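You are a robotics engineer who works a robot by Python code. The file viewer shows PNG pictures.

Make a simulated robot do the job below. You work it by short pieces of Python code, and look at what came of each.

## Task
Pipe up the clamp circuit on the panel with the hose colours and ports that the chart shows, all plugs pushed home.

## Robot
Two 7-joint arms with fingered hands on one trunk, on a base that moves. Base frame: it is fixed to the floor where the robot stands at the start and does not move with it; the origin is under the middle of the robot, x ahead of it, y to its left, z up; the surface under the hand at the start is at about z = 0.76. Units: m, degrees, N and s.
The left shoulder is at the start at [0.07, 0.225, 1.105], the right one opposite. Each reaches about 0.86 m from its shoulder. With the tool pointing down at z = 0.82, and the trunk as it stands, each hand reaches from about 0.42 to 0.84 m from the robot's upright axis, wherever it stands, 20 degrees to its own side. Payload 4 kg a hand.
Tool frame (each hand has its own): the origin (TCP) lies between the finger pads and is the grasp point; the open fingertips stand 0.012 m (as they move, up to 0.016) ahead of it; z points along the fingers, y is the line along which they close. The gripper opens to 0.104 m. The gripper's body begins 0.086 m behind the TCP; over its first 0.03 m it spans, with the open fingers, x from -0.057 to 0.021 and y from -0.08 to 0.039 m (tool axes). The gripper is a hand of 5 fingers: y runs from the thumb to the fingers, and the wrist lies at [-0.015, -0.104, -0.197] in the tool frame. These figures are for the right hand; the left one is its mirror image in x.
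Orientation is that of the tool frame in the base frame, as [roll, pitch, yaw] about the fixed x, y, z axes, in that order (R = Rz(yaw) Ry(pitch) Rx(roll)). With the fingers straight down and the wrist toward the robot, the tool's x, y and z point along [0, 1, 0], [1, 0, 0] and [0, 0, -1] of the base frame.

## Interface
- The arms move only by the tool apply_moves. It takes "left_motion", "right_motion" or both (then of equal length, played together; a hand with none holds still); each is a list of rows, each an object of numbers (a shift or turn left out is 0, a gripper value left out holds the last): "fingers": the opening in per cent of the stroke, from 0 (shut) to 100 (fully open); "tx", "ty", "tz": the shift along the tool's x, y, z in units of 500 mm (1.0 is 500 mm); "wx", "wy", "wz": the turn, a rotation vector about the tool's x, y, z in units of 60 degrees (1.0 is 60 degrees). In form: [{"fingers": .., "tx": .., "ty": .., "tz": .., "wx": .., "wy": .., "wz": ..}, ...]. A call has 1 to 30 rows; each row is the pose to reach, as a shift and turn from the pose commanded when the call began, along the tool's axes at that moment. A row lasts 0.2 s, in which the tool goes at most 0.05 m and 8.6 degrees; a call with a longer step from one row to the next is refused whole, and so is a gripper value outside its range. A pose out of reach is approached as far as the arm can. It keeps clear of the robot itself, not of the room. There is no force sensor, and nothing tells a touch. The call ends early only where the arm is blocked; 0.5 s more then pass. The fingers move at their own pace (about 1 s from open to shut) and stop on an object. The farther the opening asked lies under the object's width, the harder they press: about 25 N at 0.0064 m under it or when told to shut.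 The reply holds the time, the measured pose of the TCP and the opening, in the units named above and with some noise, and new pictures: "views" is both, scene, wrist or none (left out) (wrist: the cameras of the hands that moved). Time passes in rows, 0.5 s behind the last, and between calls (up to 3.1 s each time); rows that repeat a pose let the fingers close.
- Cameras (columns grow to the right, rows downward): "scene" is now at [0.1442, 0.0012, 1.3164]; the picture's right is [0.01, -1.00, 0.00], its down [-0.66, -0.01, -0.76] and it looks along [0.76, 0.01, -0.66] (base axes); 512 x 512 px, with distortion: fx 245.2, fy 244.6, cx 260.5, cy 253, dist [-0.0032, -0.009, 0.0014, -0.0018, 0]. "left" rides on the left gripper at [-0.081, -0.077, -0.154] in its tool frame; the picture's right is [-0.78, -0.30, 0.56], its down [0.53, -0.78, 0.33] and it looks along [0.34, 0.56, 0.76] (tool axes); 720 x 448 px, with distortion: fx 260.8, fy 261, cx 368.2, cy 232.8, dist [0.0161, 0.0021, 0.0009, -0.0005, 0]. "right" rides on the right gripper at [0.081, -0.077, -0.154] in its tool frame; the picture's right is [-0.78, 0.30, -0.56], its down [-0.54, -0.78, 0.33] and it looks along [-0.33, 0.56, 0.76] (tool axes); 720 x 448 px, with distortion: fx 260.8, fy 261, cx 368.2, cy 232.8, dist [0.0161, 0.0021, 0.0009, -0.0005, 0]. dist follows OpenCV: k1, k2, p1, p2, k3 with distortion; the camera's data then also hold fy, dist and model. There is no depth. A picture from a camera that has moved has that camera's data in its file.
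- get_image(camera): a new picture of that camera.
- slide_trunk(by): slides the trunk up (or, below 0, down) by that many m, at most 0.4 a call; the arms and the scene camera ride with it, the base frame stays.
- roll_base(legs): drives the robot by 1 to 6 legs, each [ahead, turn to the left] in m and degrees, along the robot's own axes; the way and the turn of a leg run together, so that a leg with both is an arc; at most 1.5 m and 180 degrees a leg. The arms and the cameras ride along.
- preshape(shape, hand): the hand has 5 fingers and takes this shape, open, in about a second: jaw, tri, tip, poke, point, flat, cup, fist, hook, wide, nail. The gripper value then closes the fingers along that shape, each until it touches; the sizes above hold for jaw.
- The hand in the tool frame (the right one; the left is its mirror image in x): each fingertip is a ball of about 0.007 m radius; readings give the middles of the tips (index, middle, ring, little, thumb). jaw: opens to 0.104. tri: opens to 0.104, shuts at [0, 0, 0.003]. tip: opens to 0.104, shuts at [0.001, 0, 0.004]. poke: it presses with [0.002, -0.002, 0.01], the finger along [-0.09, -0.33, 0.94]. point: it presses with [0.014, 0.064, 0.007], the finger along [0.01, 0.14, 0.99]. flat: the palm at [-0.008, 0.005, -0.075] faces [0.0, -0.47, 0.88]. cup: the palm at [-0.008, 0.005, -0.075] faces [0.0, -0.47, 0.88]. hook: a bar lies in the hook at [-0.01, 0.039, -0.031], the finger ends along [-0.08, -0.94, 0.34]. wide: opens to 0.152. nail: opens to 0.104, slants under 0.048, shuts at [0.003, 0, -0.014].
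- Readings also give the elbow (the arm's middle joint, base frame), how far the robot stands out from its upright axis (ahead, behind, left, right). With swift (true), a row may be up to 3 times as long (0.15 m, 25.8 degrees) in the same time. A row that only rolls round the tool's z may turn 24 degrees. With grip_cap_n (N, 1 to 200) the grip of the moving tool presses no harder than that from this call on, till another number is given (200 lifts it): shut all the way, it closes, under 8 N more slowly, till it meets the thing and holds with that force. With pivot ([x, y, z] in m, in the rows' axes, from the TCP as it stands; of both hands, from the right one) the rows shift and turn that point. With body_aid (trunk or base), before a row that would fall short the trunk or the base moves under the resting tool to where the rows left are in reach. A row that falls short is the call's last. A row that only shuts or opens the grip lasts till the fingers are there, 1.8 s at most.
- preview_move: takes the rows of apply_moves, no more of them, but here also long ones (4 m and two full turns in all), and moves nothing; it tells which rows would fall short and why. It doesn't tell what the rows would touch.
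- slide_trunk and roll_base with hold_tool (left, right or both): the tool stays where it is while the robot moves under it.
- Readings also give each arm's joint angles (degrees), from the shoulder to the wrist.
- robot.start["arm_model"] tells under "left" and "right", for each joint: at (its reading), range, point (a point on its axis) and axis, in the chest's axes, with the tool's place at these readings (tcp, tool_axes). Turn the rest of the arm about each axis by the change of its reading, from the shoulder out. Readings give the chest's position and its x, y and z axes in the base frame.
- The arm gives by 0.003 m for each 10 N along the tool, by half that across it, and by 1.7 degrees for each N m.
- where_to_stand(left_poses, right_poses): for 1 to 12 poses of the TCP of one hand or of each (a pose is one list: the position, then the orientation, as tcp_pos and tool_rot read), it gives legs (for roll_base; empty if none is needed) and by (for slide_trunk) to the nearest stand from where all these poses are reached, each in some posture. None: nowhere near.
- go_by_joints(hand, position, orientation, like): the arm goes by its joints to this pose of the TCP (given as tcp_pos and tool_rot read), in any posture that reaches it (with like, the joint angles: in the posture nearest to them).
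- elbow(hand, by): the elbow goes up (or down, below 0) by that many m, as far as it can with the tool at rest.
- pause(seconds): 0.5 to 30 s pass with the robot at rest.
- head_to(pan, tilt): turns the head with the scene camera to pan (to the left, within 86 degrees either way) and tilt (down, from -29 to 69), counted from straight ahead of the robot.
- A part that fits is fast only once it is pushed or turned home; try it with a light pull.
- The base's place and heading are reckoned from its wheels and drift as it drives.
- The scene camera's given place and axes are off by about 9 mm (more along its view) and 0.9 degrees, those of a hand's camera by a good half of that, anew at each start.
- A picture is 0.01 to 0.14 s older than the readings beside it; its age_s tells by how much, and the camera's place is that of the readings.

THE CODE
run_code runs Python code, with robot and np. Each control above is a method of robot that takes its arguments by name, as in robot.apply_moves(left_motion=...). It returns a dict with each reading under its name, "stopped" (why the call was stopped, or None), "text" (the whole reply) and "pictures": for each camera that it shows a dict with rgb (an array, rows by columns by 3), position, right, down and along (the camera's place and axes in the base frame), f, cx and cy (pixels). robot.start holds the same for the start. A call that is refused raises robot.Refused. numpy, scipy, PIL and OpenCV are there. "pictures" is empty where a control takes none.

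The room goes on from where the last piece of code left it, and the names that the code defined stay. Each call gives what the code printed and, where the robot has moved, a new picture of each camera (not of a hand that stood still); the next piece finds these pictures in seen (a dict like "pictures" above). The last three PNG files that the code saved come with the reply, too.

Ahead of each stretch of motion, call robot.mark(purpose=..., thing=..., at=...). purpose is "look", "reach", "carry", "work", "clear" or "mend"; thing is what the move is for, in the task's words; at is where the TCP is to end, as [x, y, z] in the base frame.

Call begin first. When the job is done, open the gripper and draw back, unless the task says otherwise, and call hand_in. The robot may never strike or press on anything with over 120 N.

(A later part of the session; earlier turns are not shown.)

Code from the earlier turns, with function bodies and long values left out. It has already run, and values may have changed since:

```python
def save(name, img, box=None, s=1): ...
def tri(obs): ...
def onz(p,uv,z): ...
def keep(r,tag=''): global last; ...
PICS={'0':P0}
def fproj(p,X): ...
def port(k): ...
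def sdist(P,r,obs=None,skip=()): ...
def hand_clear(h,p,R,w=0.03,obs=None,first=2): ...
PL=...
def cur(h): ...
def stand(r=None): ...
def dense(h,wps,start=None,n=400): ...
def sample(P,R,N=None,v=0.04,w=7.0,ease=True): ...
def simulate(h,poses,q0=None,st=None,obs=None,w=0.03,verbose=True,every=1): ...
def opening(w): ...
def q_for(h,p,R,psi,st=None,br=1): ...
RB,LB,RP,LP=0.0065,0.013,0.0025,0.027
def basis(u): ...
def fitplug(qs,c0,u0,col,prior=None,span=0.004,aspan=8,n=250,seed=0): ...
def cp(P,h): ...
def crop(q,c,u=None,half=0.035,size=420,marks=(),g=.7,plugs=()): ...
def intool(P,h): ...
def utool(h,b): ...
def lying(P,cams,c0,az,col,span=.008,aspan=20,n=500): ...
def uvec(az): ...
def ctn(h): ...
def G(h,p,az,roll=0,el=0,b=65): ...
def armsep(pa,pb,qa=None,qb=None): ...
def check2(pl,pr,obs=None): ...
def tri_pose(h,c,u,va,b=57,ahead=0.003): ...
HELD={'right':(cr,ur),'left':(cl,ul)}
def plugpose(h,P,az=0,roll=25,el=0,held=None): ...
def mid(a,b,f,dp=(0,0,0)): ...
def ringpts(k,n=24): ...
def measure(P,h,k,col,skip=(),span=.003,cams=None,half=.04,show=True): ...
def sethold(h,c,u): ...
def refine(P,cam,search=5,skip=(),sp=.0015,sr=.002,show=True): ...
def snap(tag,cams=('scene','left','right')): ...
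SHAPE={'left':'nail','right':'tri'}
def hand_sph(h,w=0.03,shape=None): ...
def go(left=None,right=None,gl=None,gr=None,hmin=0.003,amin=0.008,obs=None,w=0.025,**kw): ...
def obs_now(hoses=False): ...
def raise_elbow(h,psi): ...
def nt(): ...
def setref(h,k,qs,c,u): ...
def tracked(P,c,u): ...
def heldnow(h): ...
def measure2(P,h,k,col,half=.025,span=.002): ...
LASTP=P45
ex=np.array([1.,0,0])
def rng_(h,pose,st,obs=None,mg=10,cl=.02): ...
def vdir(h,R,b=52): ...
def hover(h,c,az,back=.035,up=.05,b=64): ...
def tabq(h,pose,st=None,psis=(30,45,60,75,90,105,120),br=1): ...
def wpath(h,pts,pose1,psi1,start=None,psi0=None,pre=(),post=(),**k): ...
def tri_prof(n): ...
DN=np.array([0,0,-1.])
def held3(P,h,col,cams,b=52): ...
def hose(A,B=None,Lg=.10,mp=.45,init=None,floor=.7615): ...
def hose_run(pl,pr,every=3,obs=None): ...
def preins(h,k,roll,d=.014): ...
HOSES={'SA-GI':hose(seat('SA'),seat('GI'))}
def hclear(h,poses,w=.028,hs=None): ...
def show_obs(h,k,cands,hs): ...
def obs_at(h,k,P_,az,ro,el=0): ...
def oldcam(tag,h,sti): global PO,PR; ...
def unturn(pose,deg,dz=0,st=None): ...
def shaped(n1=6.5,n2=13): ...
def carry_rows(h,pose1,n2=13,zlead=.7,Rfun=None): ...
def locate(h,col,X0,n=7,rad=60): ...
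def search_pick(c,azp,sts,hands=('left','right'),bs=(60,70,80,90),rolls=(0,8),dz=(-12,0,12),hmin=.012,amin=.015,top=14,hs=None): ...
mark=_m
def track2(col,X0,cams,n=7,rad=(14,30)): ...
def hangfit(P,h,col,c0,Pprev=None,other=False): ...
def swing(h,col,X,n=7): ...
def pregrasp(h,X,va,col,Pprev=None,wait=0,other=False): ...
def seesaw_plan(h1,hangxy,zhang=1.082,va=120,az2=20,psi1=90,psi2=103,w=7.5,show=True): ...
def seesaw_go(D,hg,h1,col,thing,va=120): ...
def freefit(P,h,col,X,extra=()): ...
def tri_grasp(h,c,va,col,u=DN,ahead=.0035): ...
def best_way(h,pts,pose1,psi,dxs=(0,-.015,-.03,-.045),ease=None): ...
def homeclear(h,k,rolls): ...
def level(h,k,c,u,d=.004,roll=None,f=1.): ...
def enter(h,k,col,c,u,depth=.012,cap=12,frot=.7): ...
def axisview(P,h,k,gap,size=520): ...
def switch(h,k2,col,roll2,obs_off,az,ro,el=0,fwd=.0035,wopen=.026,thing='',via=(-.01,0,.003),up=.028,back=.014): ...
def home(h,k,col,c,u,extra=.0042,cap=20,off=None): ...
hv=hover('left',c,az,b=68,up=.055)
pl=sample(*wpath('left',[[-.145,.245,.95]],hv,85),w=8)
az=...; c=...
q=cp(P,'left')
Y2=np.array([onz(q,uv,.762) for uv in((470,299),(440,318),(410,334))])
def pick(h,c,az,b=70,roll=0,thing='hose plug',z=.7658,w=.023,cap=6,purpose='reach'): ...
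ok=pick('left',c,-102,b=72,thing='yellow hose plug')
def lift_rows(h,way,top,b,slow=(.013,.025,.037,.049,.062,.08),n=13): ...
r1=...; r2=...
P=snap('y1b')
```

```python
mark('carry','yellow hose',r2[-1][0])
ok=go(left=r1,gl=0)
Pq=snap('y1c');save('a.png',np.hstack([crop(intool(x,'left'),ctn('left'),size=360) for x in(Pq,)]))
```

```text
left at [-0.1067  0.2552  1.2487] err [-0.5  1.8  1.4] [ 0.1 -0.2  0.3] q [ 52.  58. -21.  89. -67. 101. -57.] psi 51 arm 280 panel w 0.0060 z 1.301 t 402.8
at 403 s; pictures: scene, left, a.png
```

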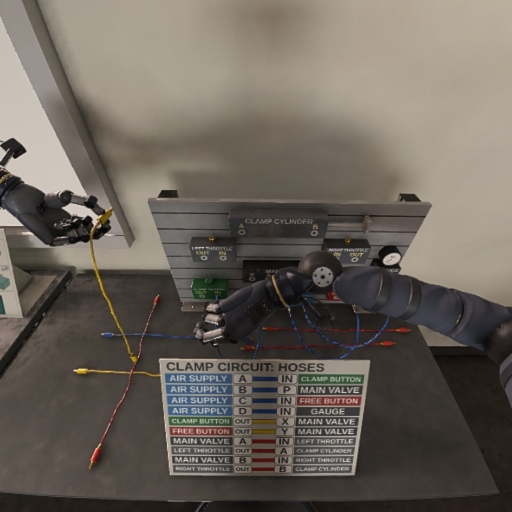

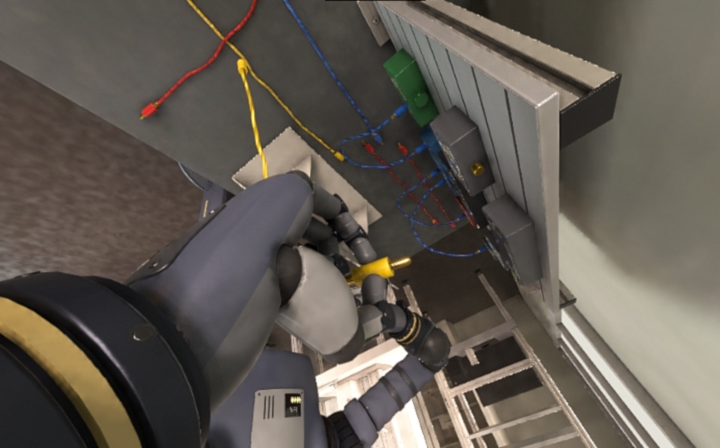

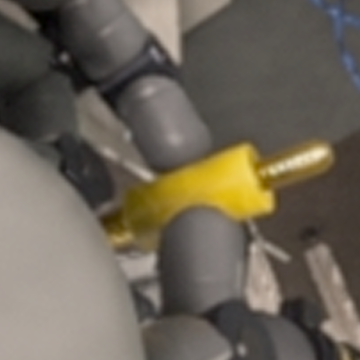

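```python
ok=go(left=r2,gl=0)
HELD['left']=(ctn('left')+[0,0,.002],utool('left',72))
hg=hose(heldnow('left'))[-1]+.021*DN;print(hg.round(3))
keep(robot.pause(seconds=7))
X,amp,Pp=track2('yellow',hg,('scene','left'),rad=(20,30))
save('a.png',np.hstack([crop(cp(Pp,x),X,DN,size=330,half=.05) for x in('scene','left')]+[crop(intool(Pp,'left'),ctn('left'),size=330)]))
```

```text
left at [-0.1141  0.1452  1.4937] err [0.1 0.3 0.1] [0. 0. 0.] q [ 99.  44. -39.  83. -65. 103. -20.] psi 44 arm 316 chart w 0.0059 z 1.299 t 409.2
[-0.185  0.164  1.09 ]
7 mean [-0.1715  0.1701  1.0868] amp [12.8 15.5 13.4] res 9.6
at 417 s; pictures: scene, left, a.png
```

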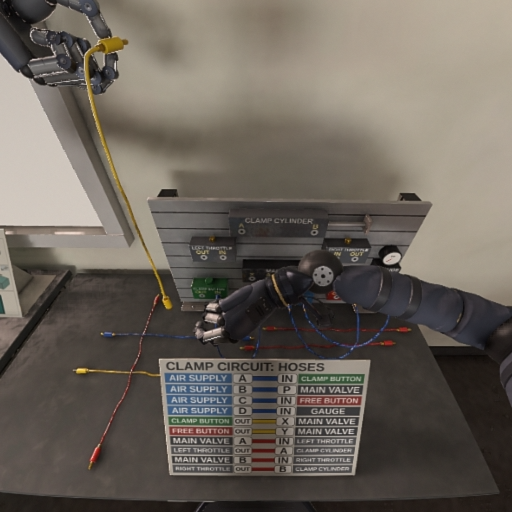

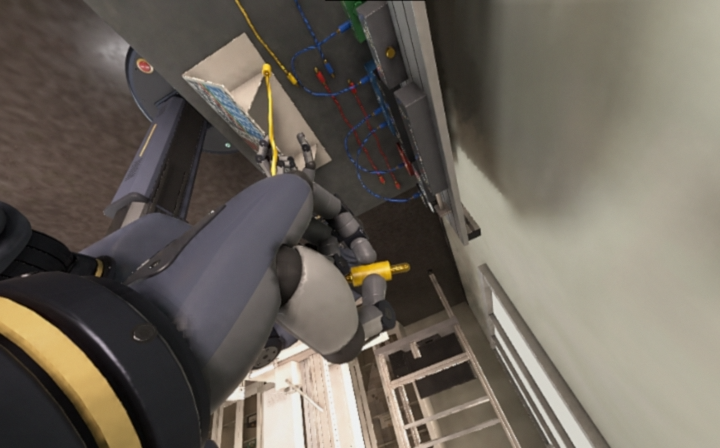

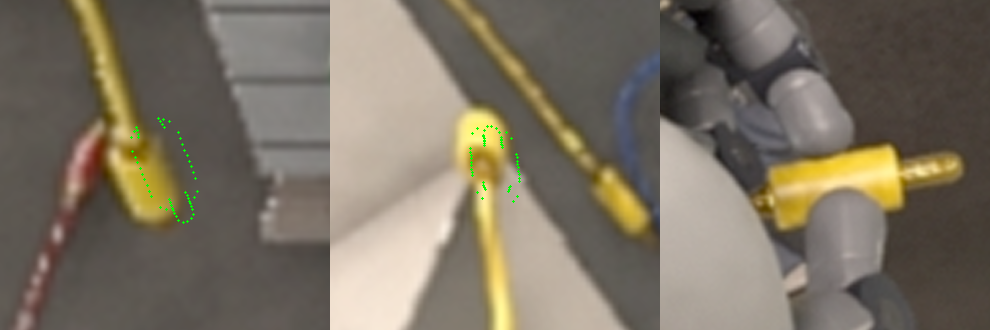

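```python
X0=tri([(cp(Pp,'scene'),(167.5,303)),(cp(Pp,'left'),(267,70))])[0];print(X0)
mark('reach','hanging plug of the yellow hose',tri_pose('right',X0,DN,-120)[0])
c,u=pregrasp('right',X0,-120,'yellow',other=True);print(last['left_grip_width'])
```

```text
[-0.1735  0.1707  1.0786]
right at [-0.1875  0.1464  1.0836] err [-0.2 -0.3 -1.2] [-0.2 -0.   0.1] q [ 65.  19. -77. 100. -77.  42.  72.] psi 69 arm 108 chart w 0.0387 z 1.299 t 419.2
swing px [ 1.8  1.7 85. ]
own [-0.1704  0.1708  1.0826] [ 0.026 -0.013 -1.   ] [72.0]
+scene [-0.169   0.1791  1.0822] [ 0.017 -0.004 -1.   ] [68.0, 44.0]
+other [-0.1695  0.1761  1.0823] [ 0.036  0.026 -0.999] [70.0, 84.0]
0.0059
at 420 s; pictures: scene, right, a.png
```

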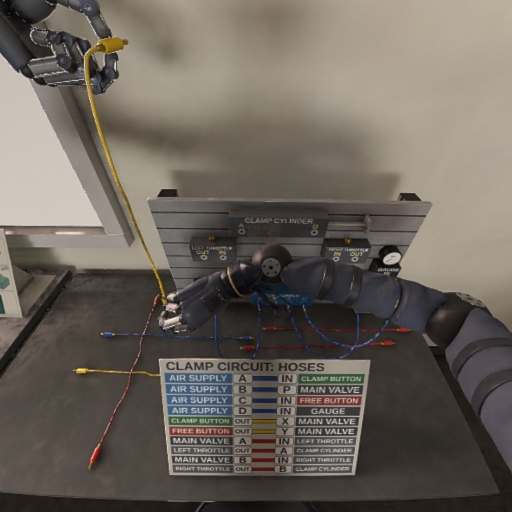

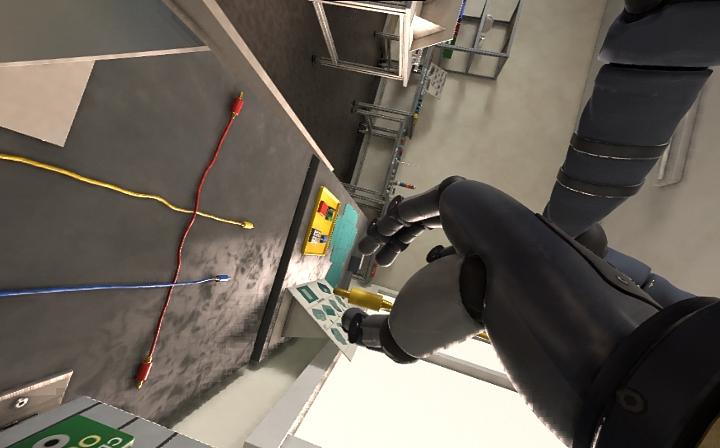

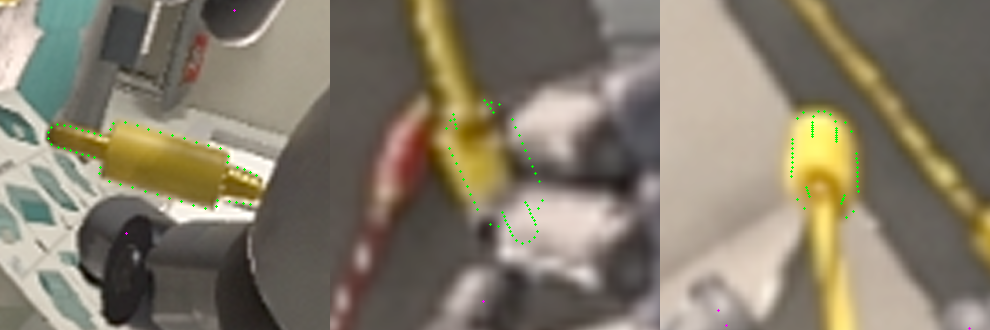

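```python
def meanfit(h,col,c0,cams,n=6):
    Ps=[snap('t',cams=cams) for i in range(n)];o=[];pr_=lambda c,u:((u[0]**2+u[1]**2)/.06**2)
    for P in Ps:
        c,u,s=fitplug([cp(P,x) for x in cams],c0,DN,col,prior=pr_,aspan=3,span=.004,n=60);o.append(np.r_[c,u])
    o=np.array(o);print((o[:,:3]*1e3).round(1).T);m=o.mean(0);return m[:3],m[3:]/np.linalg.norm(m[3:]),np.ptp(o[:,:3],axis=0)/2
c,u,amp=meanfit('right','yellow',c,('right','left'))
print(c,u,amp)
if amp.max()<.003:
    ok=tri_grasp('right',c+[0,.0005,0],-120,'yellow',u=u)
    P=snap('y1f');save('a.png',held3(P,'right','yellow',('right',)))
```

```text
[[-178.9 -176.9 -174.1 -169.9 -166.6 -165.6]
 [ 165.5  167.9  171.1  175.8  180.4  182.1]
 [1082.7 1082.8 1082.2 1082.1 1082.6 1082.6]]
[-0.172   0.1738  1.0825] [ 0.0197  0.015  -0.9997] [0.0067 0.0083 0.0003]
at 424 s; pictures: none, as the robot has not moved
```

```python
keep(robot.pause(seconds=3))
c,u,amp=meanfit('right','yellow',c,('right','left'),n=7)
print(c,u,amp,last['left_grip_width'])
if amp.max()<.003:
    ok=tri_grasp('right',c+[0,.0005,0],-120,'yellow',u=u)
    P=snap('y1f');save('a.png',held3(P,'right','yellow',('right',)))
```

```text
[[-178.3 -175.3 -172.5 -167.7 -164.9 -171.7 -172.1]
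 [ 161.7  166.   171.9  179.2  184.1  177.6  175.8]
 [1082.7 1082.5 1082.  1082.2 1081.9 1082.8 1083.4]]
[-0.1718  0.1738  1.0825] [-0.0158 -0.0156 -0.9998] [0.0067 0.0112 0.0007] 0.0059
at 431 s; pictures: scene
```

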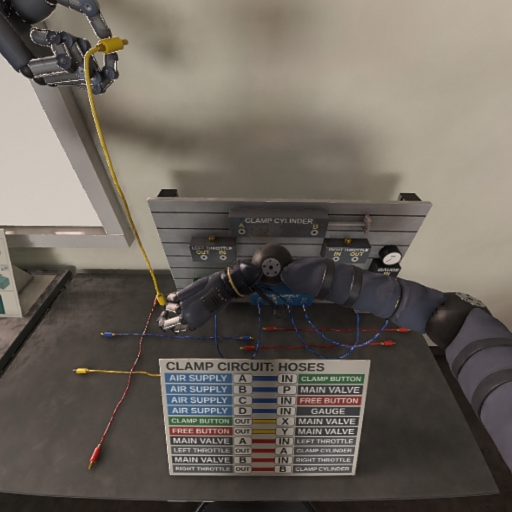

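```python
def steady(h,c,va,wait=2.5):
    tp=tri_pose(h,c,DN,va,ahead=.0035);R=tp[1];bp=(tp[0]+.0185*vdir(h,R,57)-.019*R[:,1]+.003*DN,R);p0=cur(h)
    lat=(p0[0]+R[:,1]*((bp[0]-p0[0])@R[:,1])+.004*vdir(h,R,57),R)
    rows=[mid(p0,lat,.4),mid(p0,lat,.85),mid(lat,bp,.15),mid(lat,bp,.4),mid(lat,bp,.6),mid(lat,bp,.8),mid(lat,bp,.92),bp]
    ok=go(**{h:rows,'g'+h[0]:opening(.024)});keep(robot.pause(seconds=wait));return ok
cm=np.array([-.1718,.1738,1.0825])
mark('reach','hanging plug of the yellow hose',tri_pose('right',cm,DN,-120)[0])
steady('right',cm,-120)
c,u,amp=meanfit('right','yellow',cm,('scene','left'),n=6);print(c,amp,last['left_grip_width'])
```

```text
right at [-0.1661  0.1457  1.085 ] err [ 0.3 -0.  -1.1] [-0.2 -0.   0. ] q [ 65.  18. -75.  96. -74.  45.  68.] psi 68 arm 108 chart w 0.0241 z 1.299 t 432.8
[[-169.3 -168.3 -167.2 -166.8 -168.2 -169. ]
 [ 177.3  176.   175.8  176.1  176.2  176.7]
 [1095.8 1095.  1096.1 1096.7 1094.4 1094.8]]
[-0.1681  0.1764  1.0955] [0.0012 0.0007 0.0011] 0.0059
at 436 s; pictures: scene, right
```

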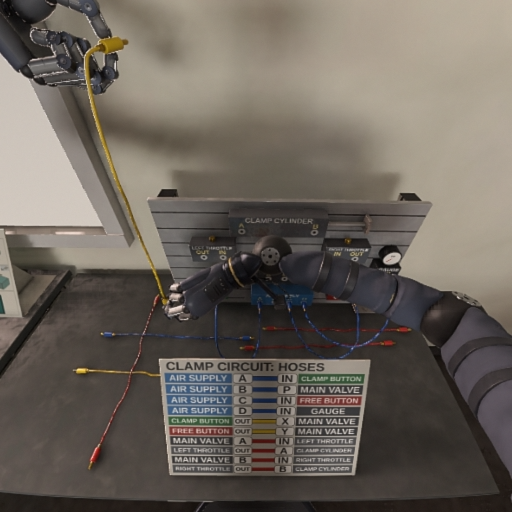

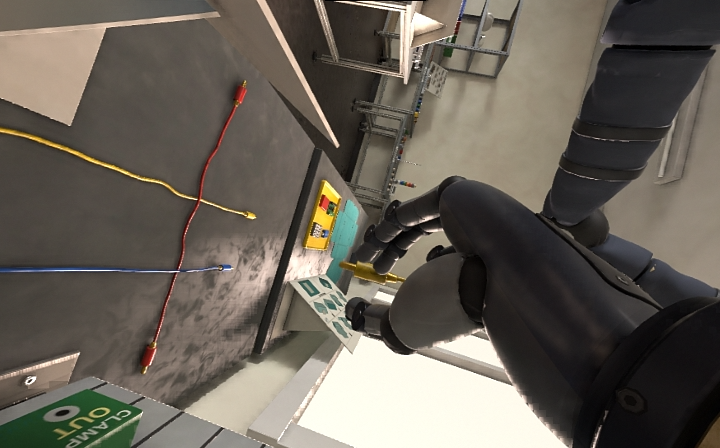

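```python
c,u,amp=meanfit('right','yellow',cm,('right','left'),n=3)
def grasp_from_steady(h,c,va,u=DN):
    tp=tri_pose(h,c,u,va,ahead=.0035);p0=cur(h);y=tp[1][:,1];d=tp[0]-p0[0];dl_=y*(d@y);da=d-dl_
    rows=[(p0[0]+dl_*f+da*g,mid(p0,tp,g)[1]) for f,g in((.15,0),(.5,.03),(.85,.25),(1,.6),(1,.9),(1,1))]
    ok=go(**{h:rows+[tp]*5,'g'+h[0]:[opening(.024)]*6+[0]*5},grip_cap_n=5)
    print('width',last[h+'_grip_width'],[last[h+'_fingertips'][i] for i in(0,1,4)]);return ok
ok=grasp_from_steady('right',(c+cm)/2,-120)
P=snap('y1f');save('a.png',held3(P,'right','yellow',('right','left')))
```

```text
[[-172.1 -171.6 -171.3]
 [ 174.1  174.1  174.2]
 [1082.6 1082.8 1082.6]]
right at [-0.1732  0.1713  1.0881] err [ 1.5 -0.5 -0.8] [-0.2 -0.  -0. ] q [ 66.  14. -76.  94. -76.  43.  70.] psi 68 arm 107 chart w 0.0084 z 1.299 t 445.5
width 0.0084 [[0.0082, 0.0103, 0.0039], [-0.0096, 0.0133, 0.0045], [0.0013, -0.0111, 0.003]]
right held c [2.4 0.2 6.7] z0 4.6 b 49.9 yaw 1.2 [71.0, 86.0]
at 446 s; pictures: scene, right, a.png
```

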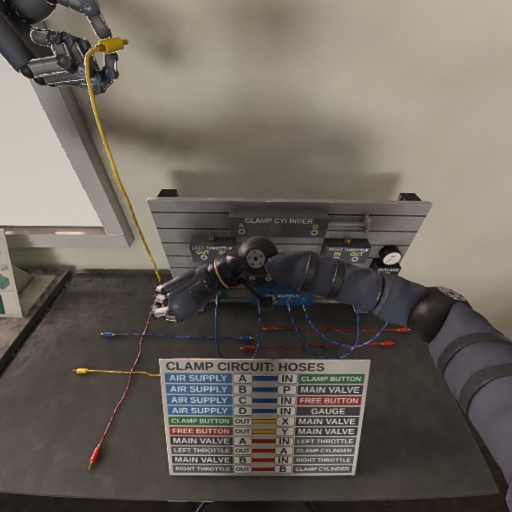

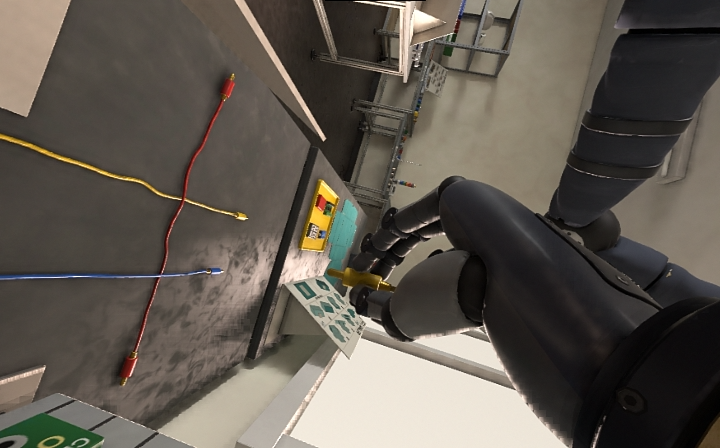

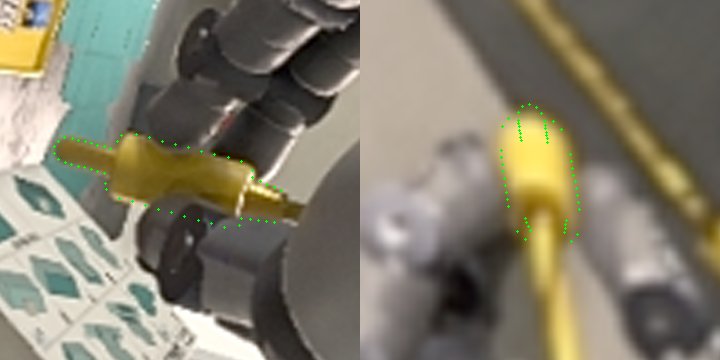

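```python
HELD['left']=(ctn('left')+[0,0,.004],utool('left',55))
D,hg=seesaw_plan('left',[-.17,.11],va=120,az2=22,psi1=70,psi2=90)
ok=seesaw_go(D,hg,'left','yellow','yellow hose')
if ok: c,u,amp=meanfit('left','yellow',hg,('left','scene'),n=7);P=snap('y1g');save('a.png',np.hstack([crop(cp(P,x),c,u,size=330) for x in('left','scene')]));print(c,u,amp)
```

```text
left n 21 min mg 13 arm 189 hand 73 minq6 66 end q [ 51.  59. -57. 105. -49.  66.  38.]
right n 21 min mg 25 arm 109 hand 75 minq6 44 end q [ 114.    5.  -60.   89. -108.   90.   -0.]
sep 100
0 dist 0.402 ends 0.380 low 1.109 xmin -0.187 clear L 2 R 9 room 120 chart
3 dist 0.299 ends 0.283 low 1.151 xmin -0.275 clear L 3 R 7 room 153 chart
6 dist 0.195 ends 0.190 low 1.200 xmin -0.311 clear L 0 R 6 room 176 cyl
9 dist 0.124 ends 0.127 low 1.252 xmin -0.324 clear L -1 R 6 room 183 cyl
12 dist 0.153 ends 0.149 low 1.230 xmin -0.320 clear L -1 R 6 room 206 cyl
15 dist 0.242 ends 0.225 low 1.178 xmin -0.301 clear L 0 R 7 room 176 chart
18 dist 0.366 ends 0.337 low 1.127 xmin -0.241 clear L 0 R 10 room 134 chart
20 dist 0.418 ends 0.388 low 1.109 xmin -0.183 clear L 0 R 17 room 121 chart
left at [-0.1652  0.1016  1.0841] err [ 1.2  0.1 -0.3] [-0.1 -0.3  0.1] q [ 50.  58. -56. 105. -50.  66.  38.] psi 76 arm 189 panel w 0.0057 z 1.303 t 451.0
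right at [-0.1193  0.1271  1.5014] err [ 0.5 -0.4 -0.6] [-0.  -0.  -0.3] q [123.  10. -72.  89. -99.  80.   3.] psi 98 arm 337 chart w 0.0078 z 1.303 t 451.0
widths 0.0057 0.0078
left at [-0.1913  0.1474  1.0875] err [ 0.7  0.3 -0.3] [-0.1 -0.4  0.1] q [ 46.  67. -54. 108. -44.  68.  32.] psi 81 arm 222 chart w 0.0894 z 1.303 t 454.0
[[-176.8 -176.8 -176.8 -176.8 -176.8 -176.8 -176.8]
 [ 104.1  104.1  104.1  104.1  104.1  104.1  104.1]
 [1082.4 1082.4 1082.4 1082.4 1082.4 1082.3 1082.4]]
[-0.1768  0.1041  1.0824] [-0.2043  0.0622 -0.9769] [0. 0. 0.]
at 457 s; pictures: scene, right, left, a.png
```

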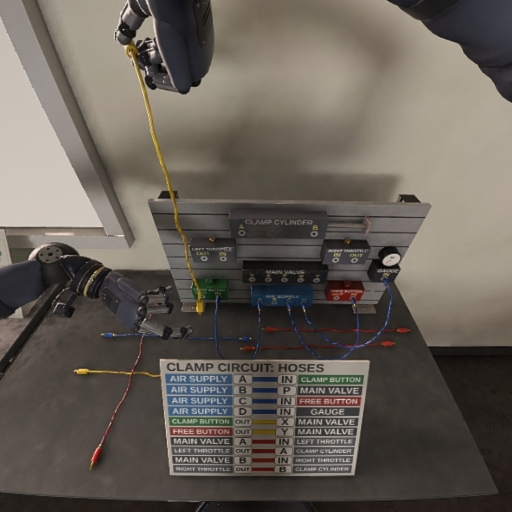

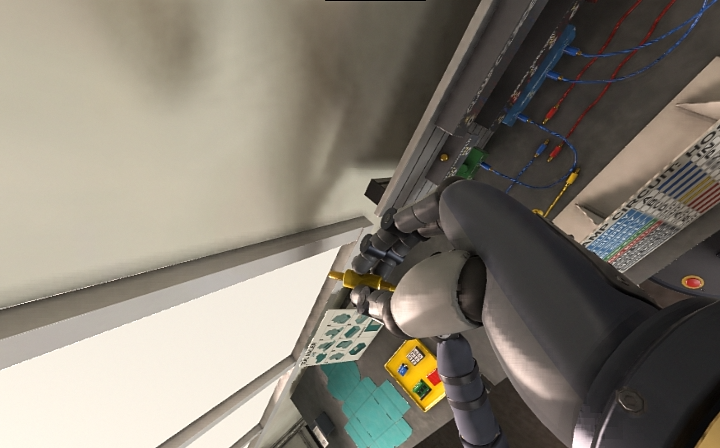

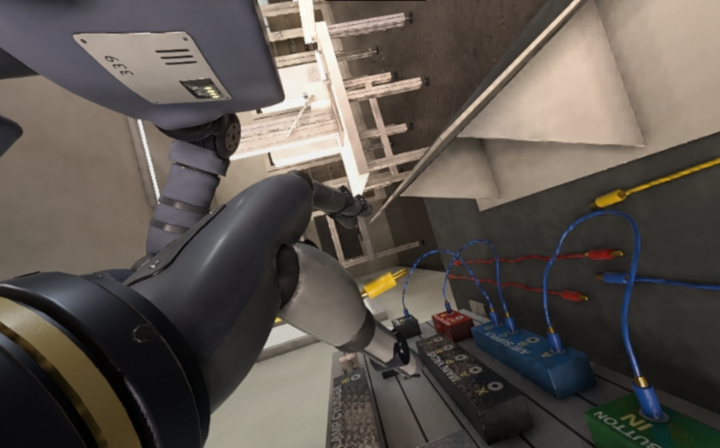

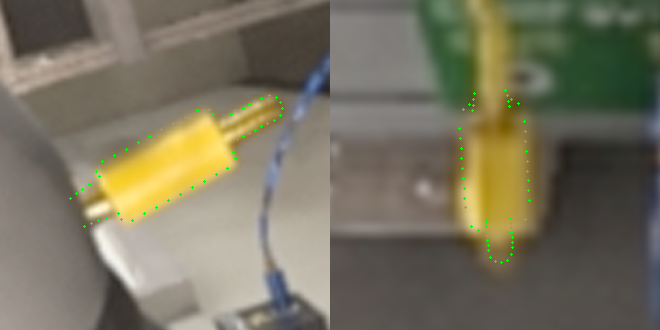

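```python
ok=tri_grasp('left',c+[0,-.0005,0],120,'yellow',u=u)
P=snap('y1h');save('a.png',held3(P,'left','yellow',('left',),b=54))
st=stand();homeclear('left','GO',(25,32));homeclear('right','X',(15,25))
tl=preins('left','GO',27);tabq('left',tl,psis=(75,90,105));tabq('right',preins('right','X',25),psis=(75,90,105))
show_obs('right','GO',[([-.12,.165,.04],28,45,0),([-.12,.18,.04],30,50,0),([-.125,.185,.03],33,50,0),([-.11,.17,.05],25,50,0)],list(HOSES.values()))
```

```text
left at [-0.1771  0.1059  1.0882] err [ 0.4 -0.2 -0.4] [0.2 0.1 0.3] q [ 54.  56. -58. 102. -48.  73.  49.] psi 75 arm 174 panel w 0.0087 z 1.303 t 460.3
width 0.0087 [[-0.0079, 0.0113, 0.0041], [0.0082, 0.0103, 0.004], [-0.0001, -0.0128, 0.0026]]
left held c [-2.9 -0.7  6.3] z0 4.3 b 55.6 yaw -0.5 [68.0]
25 [(0, 1, 'gb'), (2, 6, 'gb'), (1, 7, 'gb'), (6, 15, 'gb')] camera [(28, 'lt'), (19, 'lt')]
32 [(0, 1, 'gb'), (2, 6, 'gb'), (1, 7, 'gb'), (6, 15, 'gb')] camera [(37, 'lt'), (28, 'lt')]
15 [(0, 1, 'mv'), (2, 7, 'mv'), (1, 7, 'mv'), (6, 14, 'mv')] camera [(49, 'cyl'), (40, 'cyl')]
25 [(0, 1, 'mv'), (2, 7, 'mv'), (1, 7, 'mv'), (6, 14, 'mv')] camera [(49, 'cyl'), (40, 'cyl')]
  psi 75 [  50.   38.  -79.   97. -154.   80.   -6.] arm 40 Ez 1.131
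  psi 90 [  61.   38.  -94.   97. -148.   75.    2.] arm 51 Ez 1.171
  psi 105 [  75.   35. -113.   97. -141.   68.   12.] arm 60 Ez 1.224
  psi 75 [  66.    8.  -90.   88. -149.   97.   10.] arm 92 Ez 1.168
  psi 90 [  74.    7. -100.   88. -139.   92.   17.] arm 100 Ez 1.209
  psi 105 [  84.    4. -113.   88. -129.   84.   25.] arm 105 Ez 1.263
[-0.12, 0.165, 0.04] 28 45 0 d 0.33 elev 42 graze 19 [199. 312.] hand 27 hose 62 [  81.   24. -118.  105. -141.   50.   14.] 60..124(e105)
[-0.12, 0.18, 0.04] 30 50 0 d 0.35 elev 38 graze 16 [198. 309.] hand 33 hose 61 [  80.   29. -118.  105. -138.   42.    8.] 60..124(e105)
[-0.125, 0.185, 0.03] 33 50 0 d 0.34 elev 36 graze 16 [180. 304.] hand 30 hose 54 [  79.   30. -118.  105. -138.   40.    4.] 68..124(e105)
[-0.11, 0.17, 0.05] 25 50 0 d 0.35 elev 40 graze 16 [223. 318.] hand 40 hose 66 [  82.   26. -117.  105. -138.   46.   15.] 56..124(e105)
at 460 s; pictures: scene, left, a.png
```

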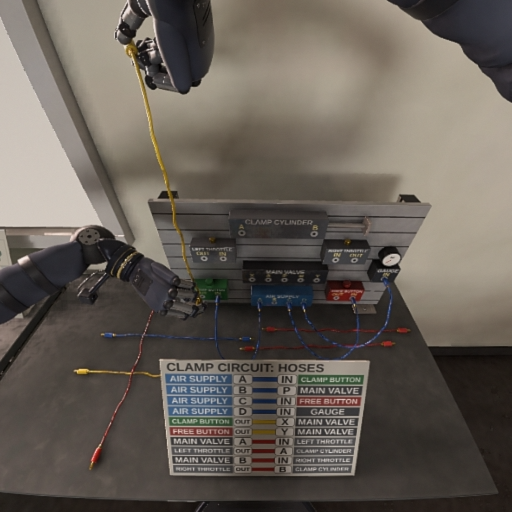

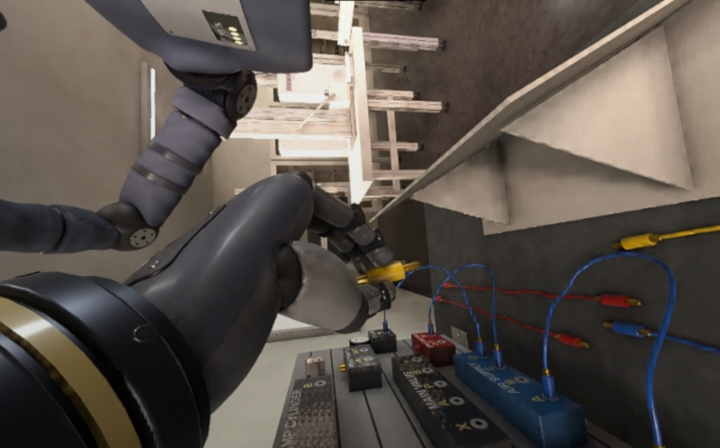

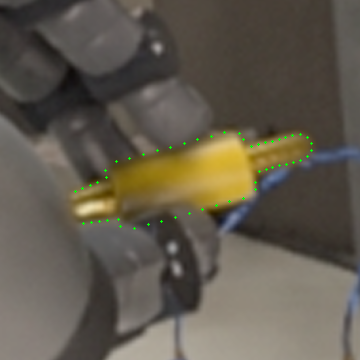

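```python
def stageC(h,k,roll,ob,via1,via2,psi1=100,psi2=102):
    o='left' if h=='right' else 'right';t=preins(h,k,roll)
    d1=best_way(h,via1,t,psi1);d2=best_way(o,via2,ob,psi2);n=max(len(sample(*d1)),len(sample(*d2)));D={h:sample(*d1,N=n),o:sample(*d2,N=n)}
    check2(D['left'],D['right']);hose_run(D['left'],D['right'],2);print(min(hclear('left',D['left'],.013)),min(hclear('right',D['right'],.013)));return D
ob=obs_at('right','GO',[-.112,.18,.045],28,50)
D=stageC('left','GO',30,ob,[[-.125,.17,1.07],[-.085,.19,.98],[-.066,.168,.905]],[[-.11,.0,1.33],[-.10,-.07,1.1],[-.105,-.05,.98]])
```

```text
way (np.float64(0.06103369393482079), 0, 0.01)
way (np.float64(0.07014018885175326), 0, 0.01)
left n 21 min mg 12 arm 43 hand 37 minq6 73 end q [  49.   39.  -78.   97. -152.   77.   -6.]
right n 21 min mg 26 arm 58 hand 40 minq6 48 end q [  73.   31. -108.  105. -138.   48.    2.]
sep 134
0 dist 0.416 ends 0.385 low 1.102 xmin -0.182 clear L 11 R 16 room 117 chart
2 dist 0.377 ends 0.347 low 1.100 xmin -0.211 clear L 14 R 10 room 126 chart
4 dist 0.343 ends 0.317 low 1.093 xmin -0.217 clear L 16 R 10 room 134 chart
6 dist 0.318 ends 0.296 low 1.082 xmin -0.217 clear L 17 R 12 room 127 lt
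8 dist 0.305 ends 0.289 low 1.059 xmin -0.210 clear L 18 R 14 room 101 chart
10 dist 0.308 ends 0.296 low 1.021 xmin -0.197 clear L 18 R 18 room 78 chart
12 dist 0.305 ends 0.298 low 0.983 xmin -0.191 clear L 19 R 20 room 67 chart
14 dist 0.283 ends 0.280 low 0.950 xmin -0.199 clear L 19 R 20 room 64 chart
16 dist 0.248 ends 0.250 low 0.907 xmin -0.213 clear L 20 R 19 room 75 pGI
18 dist 0.212 ends 0.218 low 0.858 xmin -0.222 clear L 20 R 19 room 49 gs01
20 dist 0.192 ends 0.200 low 0.832 xmin -0.224 clear L 20 R 19 room 41 gs00
32 68
at 460 s; pictures: none, as the robot has not moved
```

```python
def goC(D,h,k,col,thing):
    mark('carry',thing,D[h][-1][0])
    if go(left=D['left'],right=D['right'],gl=0,gr=0,w=.013):
        P=snap('m1');c,u,im,qs=measure(P,h,k,col);save('a.png',im);return c,u
c,u=goC(D,'left','GO','yellow','yellow hose plug to clamp button OUT')
```

```text
left at [-0.0469  0.1623  0.8803] err [ 1.2  0.3 -0.1] [ 0.1  0.  -0.1] q [  62.   40.  -94.   97. -146.   72.    2.] psi 89 arm 54 chart w 0.0086 z 1.301 t 464.9
right at [-0.112  -0.02    0.9226] err [ 0.1 -0.5 -0.1] [ 0.2 -0.2 -0.1] q [  71.   32. -104.  105. -138.   50.    0.] psi 93 arm 56 chart w 0.0076 z 1.301 t 464.9
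left GO shift [-0.2  1.  -0.2] [0.02 0.   0.01] res 0.01
right X MA P GO SB shift [-0.5  0.  -1.3] [ 0.02 -0.05 -0.03] res 0.16
tip-port mm [-12.7   1.    2.1] az -0.2 el 3.2 vs held [1.3 1.  2.1] [60.0, 38.0]
at 465 s; pictures: scene, right, left, a.png
```

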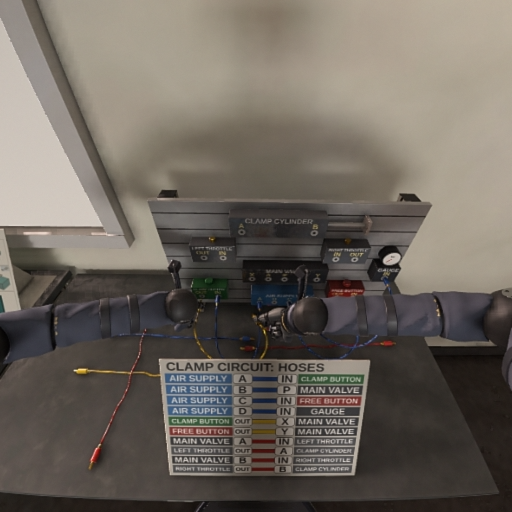

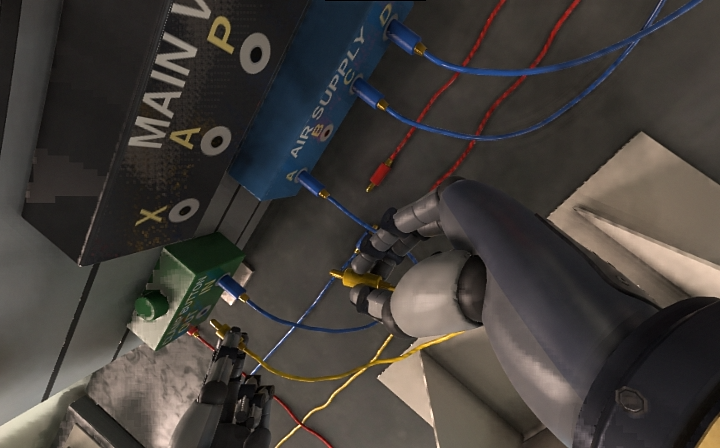

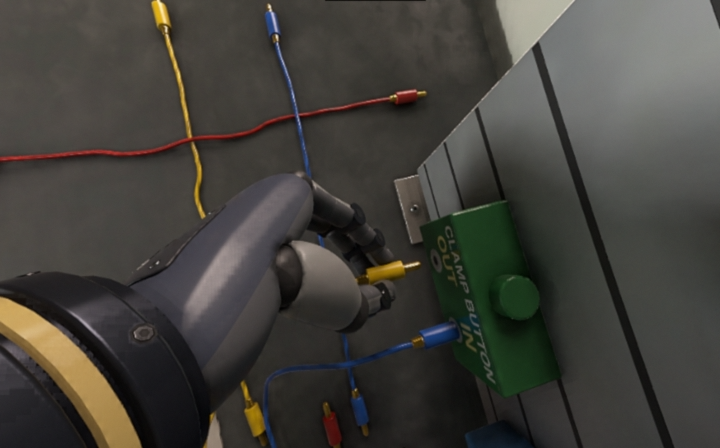

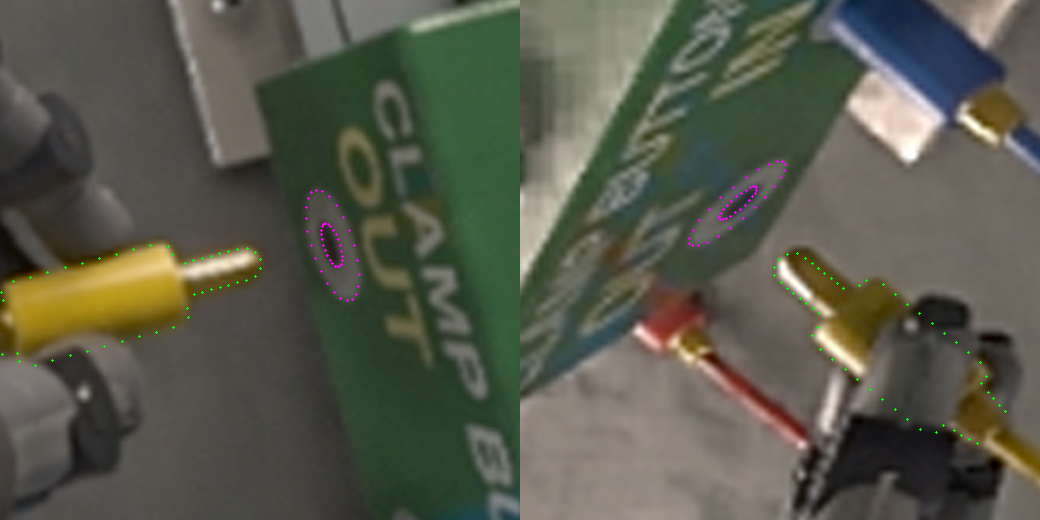

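```python
def near2(h,k,col,c,u,d=.005,f=1.):
    """reference from the present (14 mm) view, then level, then tracked measurement"""
    global LASTP
    P=PICS['m1'];o='left' if h=='right' else 'right';qs=[refine(P,x,show=False) for x in(h,o)];LASTP=P;setref(h,k,qs,c,u)
    mark('work','push %s plug home'%col,plugpose(h,port(k)-[LB,0,0],0,20)[0])
    if not level(h,k,c,u,d=d,f=f): return None
    P=snap('n');c2,u2,im=measure2(P,h,k,col,half=.028);save('a.png',im);c0,u0=heldnow(h)
    c=c2*.7+c0*.3;u=u2*.55+u0*.45;u/=np.linalg.norm(u);tip=(c2+LP*u2)*.8+(c0+LP*u0)*.2;c=tip-LP*u
    return c,u
c,u=near2('left','GO','yellow',c,u,f=.85)
```

```text
left at [-0.0392  0.1612  0.8799] err [0.7 0.3 0.3] [0.1 0.1 0.2] q [  63.   38.  -93.   94. -142.   73.   -1.] psi 89 arm 66 chart w 0.0086 z 1.301 t 466.0
track [-0.4  0.1 -0.1] ncc 0.97
track [-0.1  0.2  0.1] ncc 0.98
ball-port mm [-8.6  0.6  0.3] az -0.1 el 0.3 [59.0, 38.0]
at 466 s; pictures: scene, left, a.png
```

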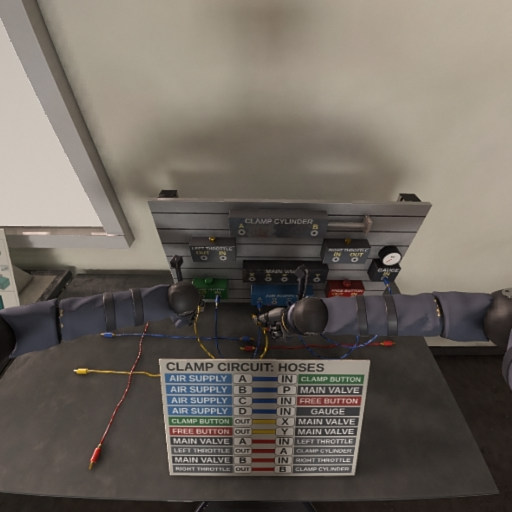

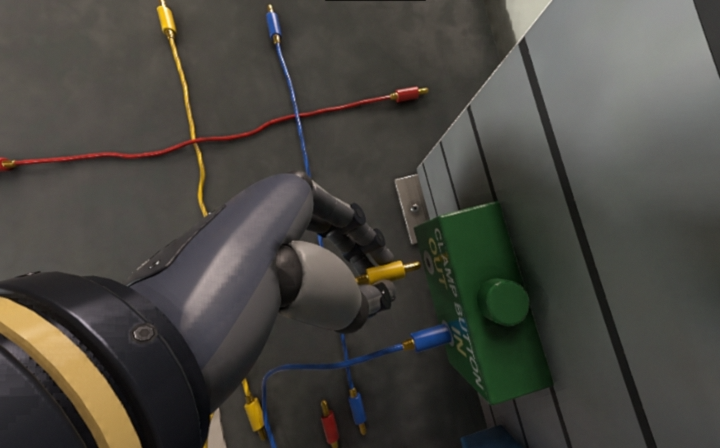

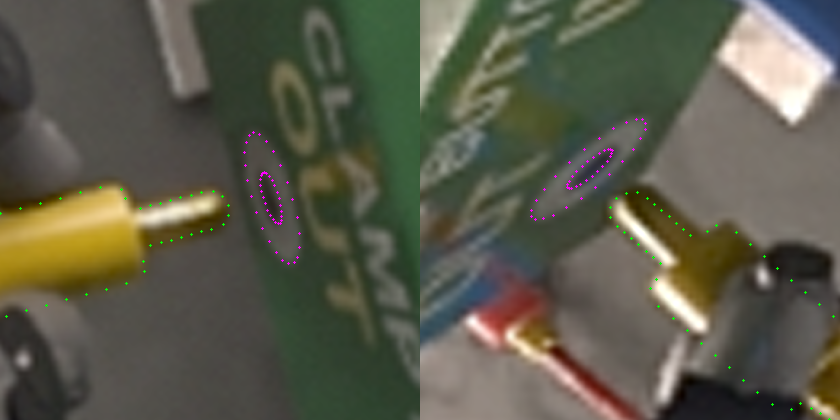

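```python
c,u=enter('left','GO','yellow',c,u,depth=.012)
save('a.png',axisview(PICS['e'],'left','GO',max(0,-c[0]-LB)))
```

```text
left at [-0.0213  0.1603  0.8791] err [-0.7  0.5  0.2] [0.2 0.  0.1] q [  63.   36.  -93.   90. -140.   72.   -3.] psi 88 arm 75 chart w 0.0047 z 1.301 t 467.6
track [-0.9  0.2 -0.1] ncc 0.80
track [-0.3  0.4  0.4] ncc 0.93
GO gap 9.6 az -12.0 el 14.2 centre off [ 5.2 -6.5] [19.0, 11.0]
track [-0.9  0.2 -0.2] ncc 0.80
track [-0.3  0.4  0.4] ncc 0.93
at 468 s; pictures: scene, left, a.png
```

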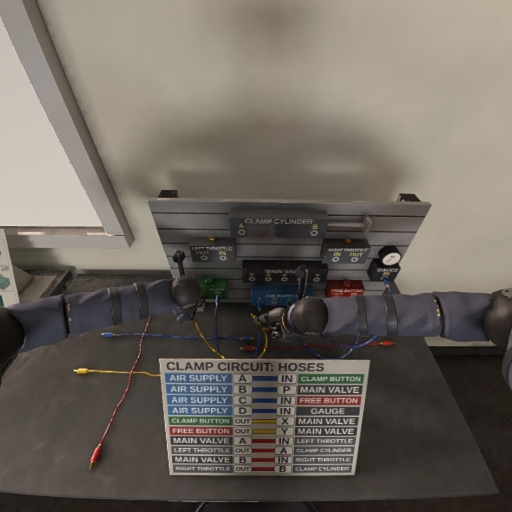

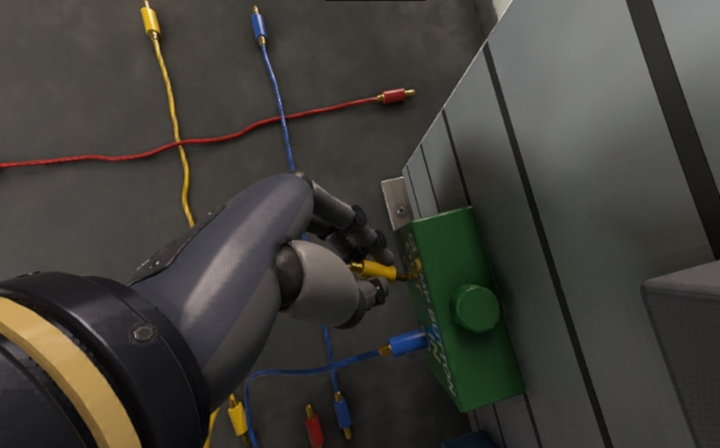

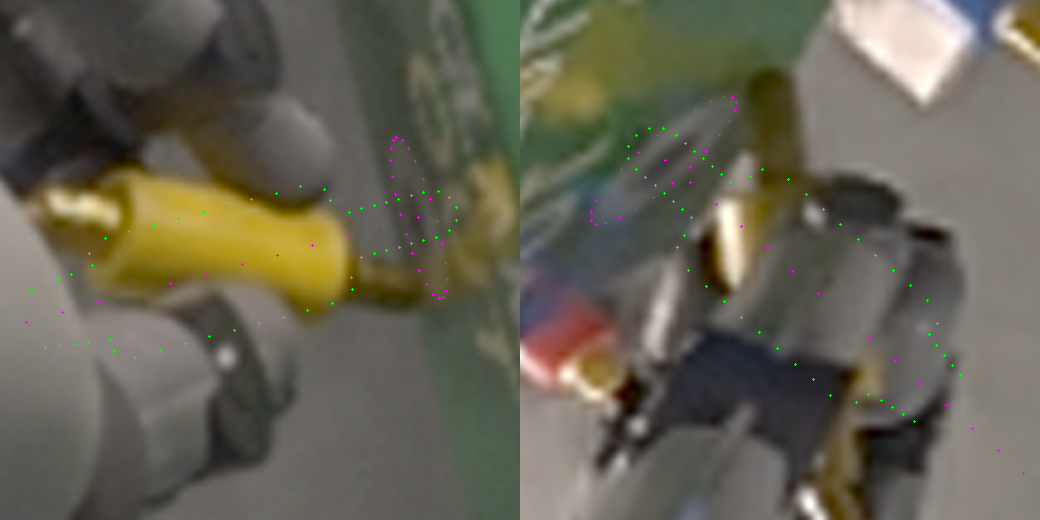

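```python
P=PICS['e'];qs=tracked(P,port('GO')-[.02,0,0],ex)
# picked points in the crops: tip and body rear
def uncrop(q,cc0,half,size,xy):
    d=np.linalg.norm(cc0-q['position']);uv=fproj(q,cc0)[0];a,b=basis((cc0-q['position'])/d);r=max(np.abs(fproj(q,np.array([cc0+half*a,cc0+half*b]))-uv).max(),12);s=size/(2*r);return uv+(np.array(xy)-size/2)/s
K=port('GO');c0=K-[.018,0,0]
tip,e=tri([(qs[0],uncrop(qs[0],c0,.028,520,(420,287))),(qs[1],uncrop(qs[1],c0,.028,520,(250,72)))]);print((tip-K)*1e3,e)
sh,e=tri([(qs[0],uncrop(qs[0],c0,.028,520,(335,268))),(qs[1],uncrop(qs[1],c0,.028,520,(262,190)))]);print((sh-K)*1e3,e)
u0=(tip-sh)/np.linalg.norm(tip-sh)
c,u,s=fitplug(qs,sh-LB*u0,u0,'yellow',aspan=12,span=.004,n=500);p,R=cur('left');print((c-K)*1e3,u.round(2),s,'tool',(R.T@(c-p)*1e3).round(1),(R.T@u).round(2),last['left_fingertips'])
save('a.png',np.hstack([crop(q,c,u,size=520,half=.035,marks=[ringpts('GO')]) for q in qs]))
```

```text
track [-0.9  0.2 -0.1] ncc 0.80
track [-0.3  0.4  0.4] ncc 0.93
[ -0.0616  -8.5609 -10.3187] [0.0004, 0.0004]
[-10.7677  -3.1329  -4.2382] [0.0012, 0.0012]
[-22.4871   2.0272   0.3511] [ 0.84 -0.42 -0.36] [np.float64(47.0), np.float64(20.0)] tool [ 1.   2.1 -0.5] [-0.43 -0.21  0.88] [[-0.0093, 0.0092, 0.0045], [0.0082, 0.0068, 0.0031], [0.0252, -0.005, -0.0652], [0.0361, -0.0057, -0.0702], [0.0029, -0.0072, 0.0016]]
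at 468 s; pictures: a.png
```

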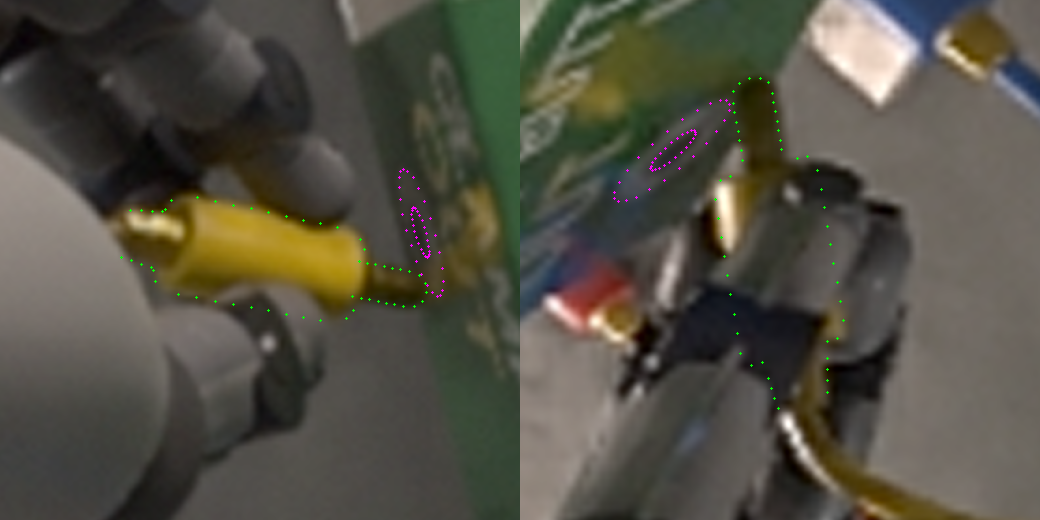

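```python
sethold('left',c,u);print(HELD['left'])
for ro in(20,35,50,65,80,95):
    ps=plugpose('left',port('GO')-[LB+.005,0,0],0,ro);S_=hand_sph('left',.013);d,who,nm=sdist(S_[:,:3]@ps[1].T+ps[0],S_[:,3],obs_now());i=np.argsort(d)[:4]
    qq=q_for('left',*ps,100)
    print(ro,[(int(j),int(d[j]*1e3),nm[who[j]]) for j in i],rng_('left',ps,stand()),qq.round(),'hose',hclear('left',[ps],.013),'sep %.0f'%(armsep(ps,cur('right'),qq,np.array(last['right_joint angles']))*1e3))
```

```text
(array([ 0.001 ,  0.0021, -0.0005]), array([-0.4319, -0.2141,  0.8762]))
20 [(1, 3, 'gb'), (0, 6, 'gb'), (6, 12, 'gb'), (4, 15, 'pGI')] 104..124(e82) [  67.   19. -114.   82. -156.   91.   41.] hose [21] sep 43
35 [(1, 3, 'gb'), (0, 6, 'gb'), (6, 12, 'gb'), (4, 17, 'gb')] 104..124(e88) [  69.   26. -112.   88. -154.   80.   47.] hose [20] sep 80
50 [(1, 3, 'gb'), (0, 6, 'gb'), (6, 12, 'gb'), (4, 17, 'gb')] 100..124(e93) [  69.   33. -110.   93. -153.   67.   51.] hose [21] sep 108
65 [(1, 3, 'gb'), (0, 6, 'gb'), (6, 12, 'gb'), (4, 17, 'gb')] 96..124(e95) [  67.   40. -107.   95. -153.   52.   55.] hose [23] sep 129
80 [(1, 3, 'gb'), (0, 6, 'gb'), (6, 12, 'gb'), (4, 17, 'gb')] 40..104(e94) [  64.   45. -104.   94. -152.   35.   58.] hose [23] sep 147
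95 [(1, 3, 'gb'), (0, 6, 'gb'), (6, 12, 'gb'), (4, 17, 'gb')] 4..104(e91) [  59.   49.  -99.   91. -148.   18.   58.] hose [20] sep 149
at 468 s; pictures: none, as the robot has not moved
```

```python
t=preins('left','GO',74,d=.013);p,R=cur('left')
mark('mend','yellow hose plug at clamp button OUT',t[0])
pl=sample(*dense('left',[(p-.012*ex,R),mid((p,R),t,.55,(-.014,0,0)),t]),v=.015,w=7)
o=simulate('left',pl,obs=obs_now(),every=3,w=.013);print([round(float((x[0]+x[1]@(HELD['left'][0]+LP*HELD['left'][1]))[0]*1e3)) for x in pl])
ok=go(left=pl,gl=0,w=.013,grip_cap_n=9)
if ok: P=snap('m1');c,u,im,qs=measure(P,'left','GO','yellow',span=.004);save('a.png',im)
```

```text
0 [-0.026  0.16   0.879] q [  63.   37.  -92.   91. -141.   72.   -3.] psi 88 mg 23 arm 73 hand 15 gb step 1
3 [-0.042  0.16   0.879] q [  60.   41.  -91.   97. -143.   66.   10.] psi 88 mg 21 arm 58 hand 36 pGI step 6
6 [-0.045  0.16   0.879] q [  56.   45.  -90.   99. -147.   57.   28.] psi 88 mg 17 arm 41 hand 40 pGI step 6
9 [-0.04  0.16  0.88] q [  53.   46.  -89.   99. -154.   49.   46.] psi 88 mg 10 arm 30 hand 28 chart step 5
10 [-0.039  0.16   0.88 ] q [  52.   46.  -89.   99. -155.   48.   48.] psi 88 mg 9 arm 29 hand 27 chart step 3
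[-5, -13, -17, -19, -20, -20, -20, -18, -16, -14, -13]
left at [-0.0387  0.1601  0.8796] err [1.1 1.6 0.7] [-0.   0.   0.1] q [  45.   46.  -78.   99. -155.   50.   42.] psi 81 arm 29 chart w 0.0022 z 1.302 t 470.9
left GO SB shift [-1.1  0.4 -1. ] [-0.    0.03 -0.01] res 0.02
right X MA P GO SB shift [-0.3  0.1 -0.9] [ 0.07 -0.05  0.02] res 0.15
tip-port mm [-11.   -1.1  -1.9] az -7.5 el -3.8 vs held [ 2.  -1.1 -1.9] [71.0, 32.0]
at 471 s; pictures: scene, left, a.png
```

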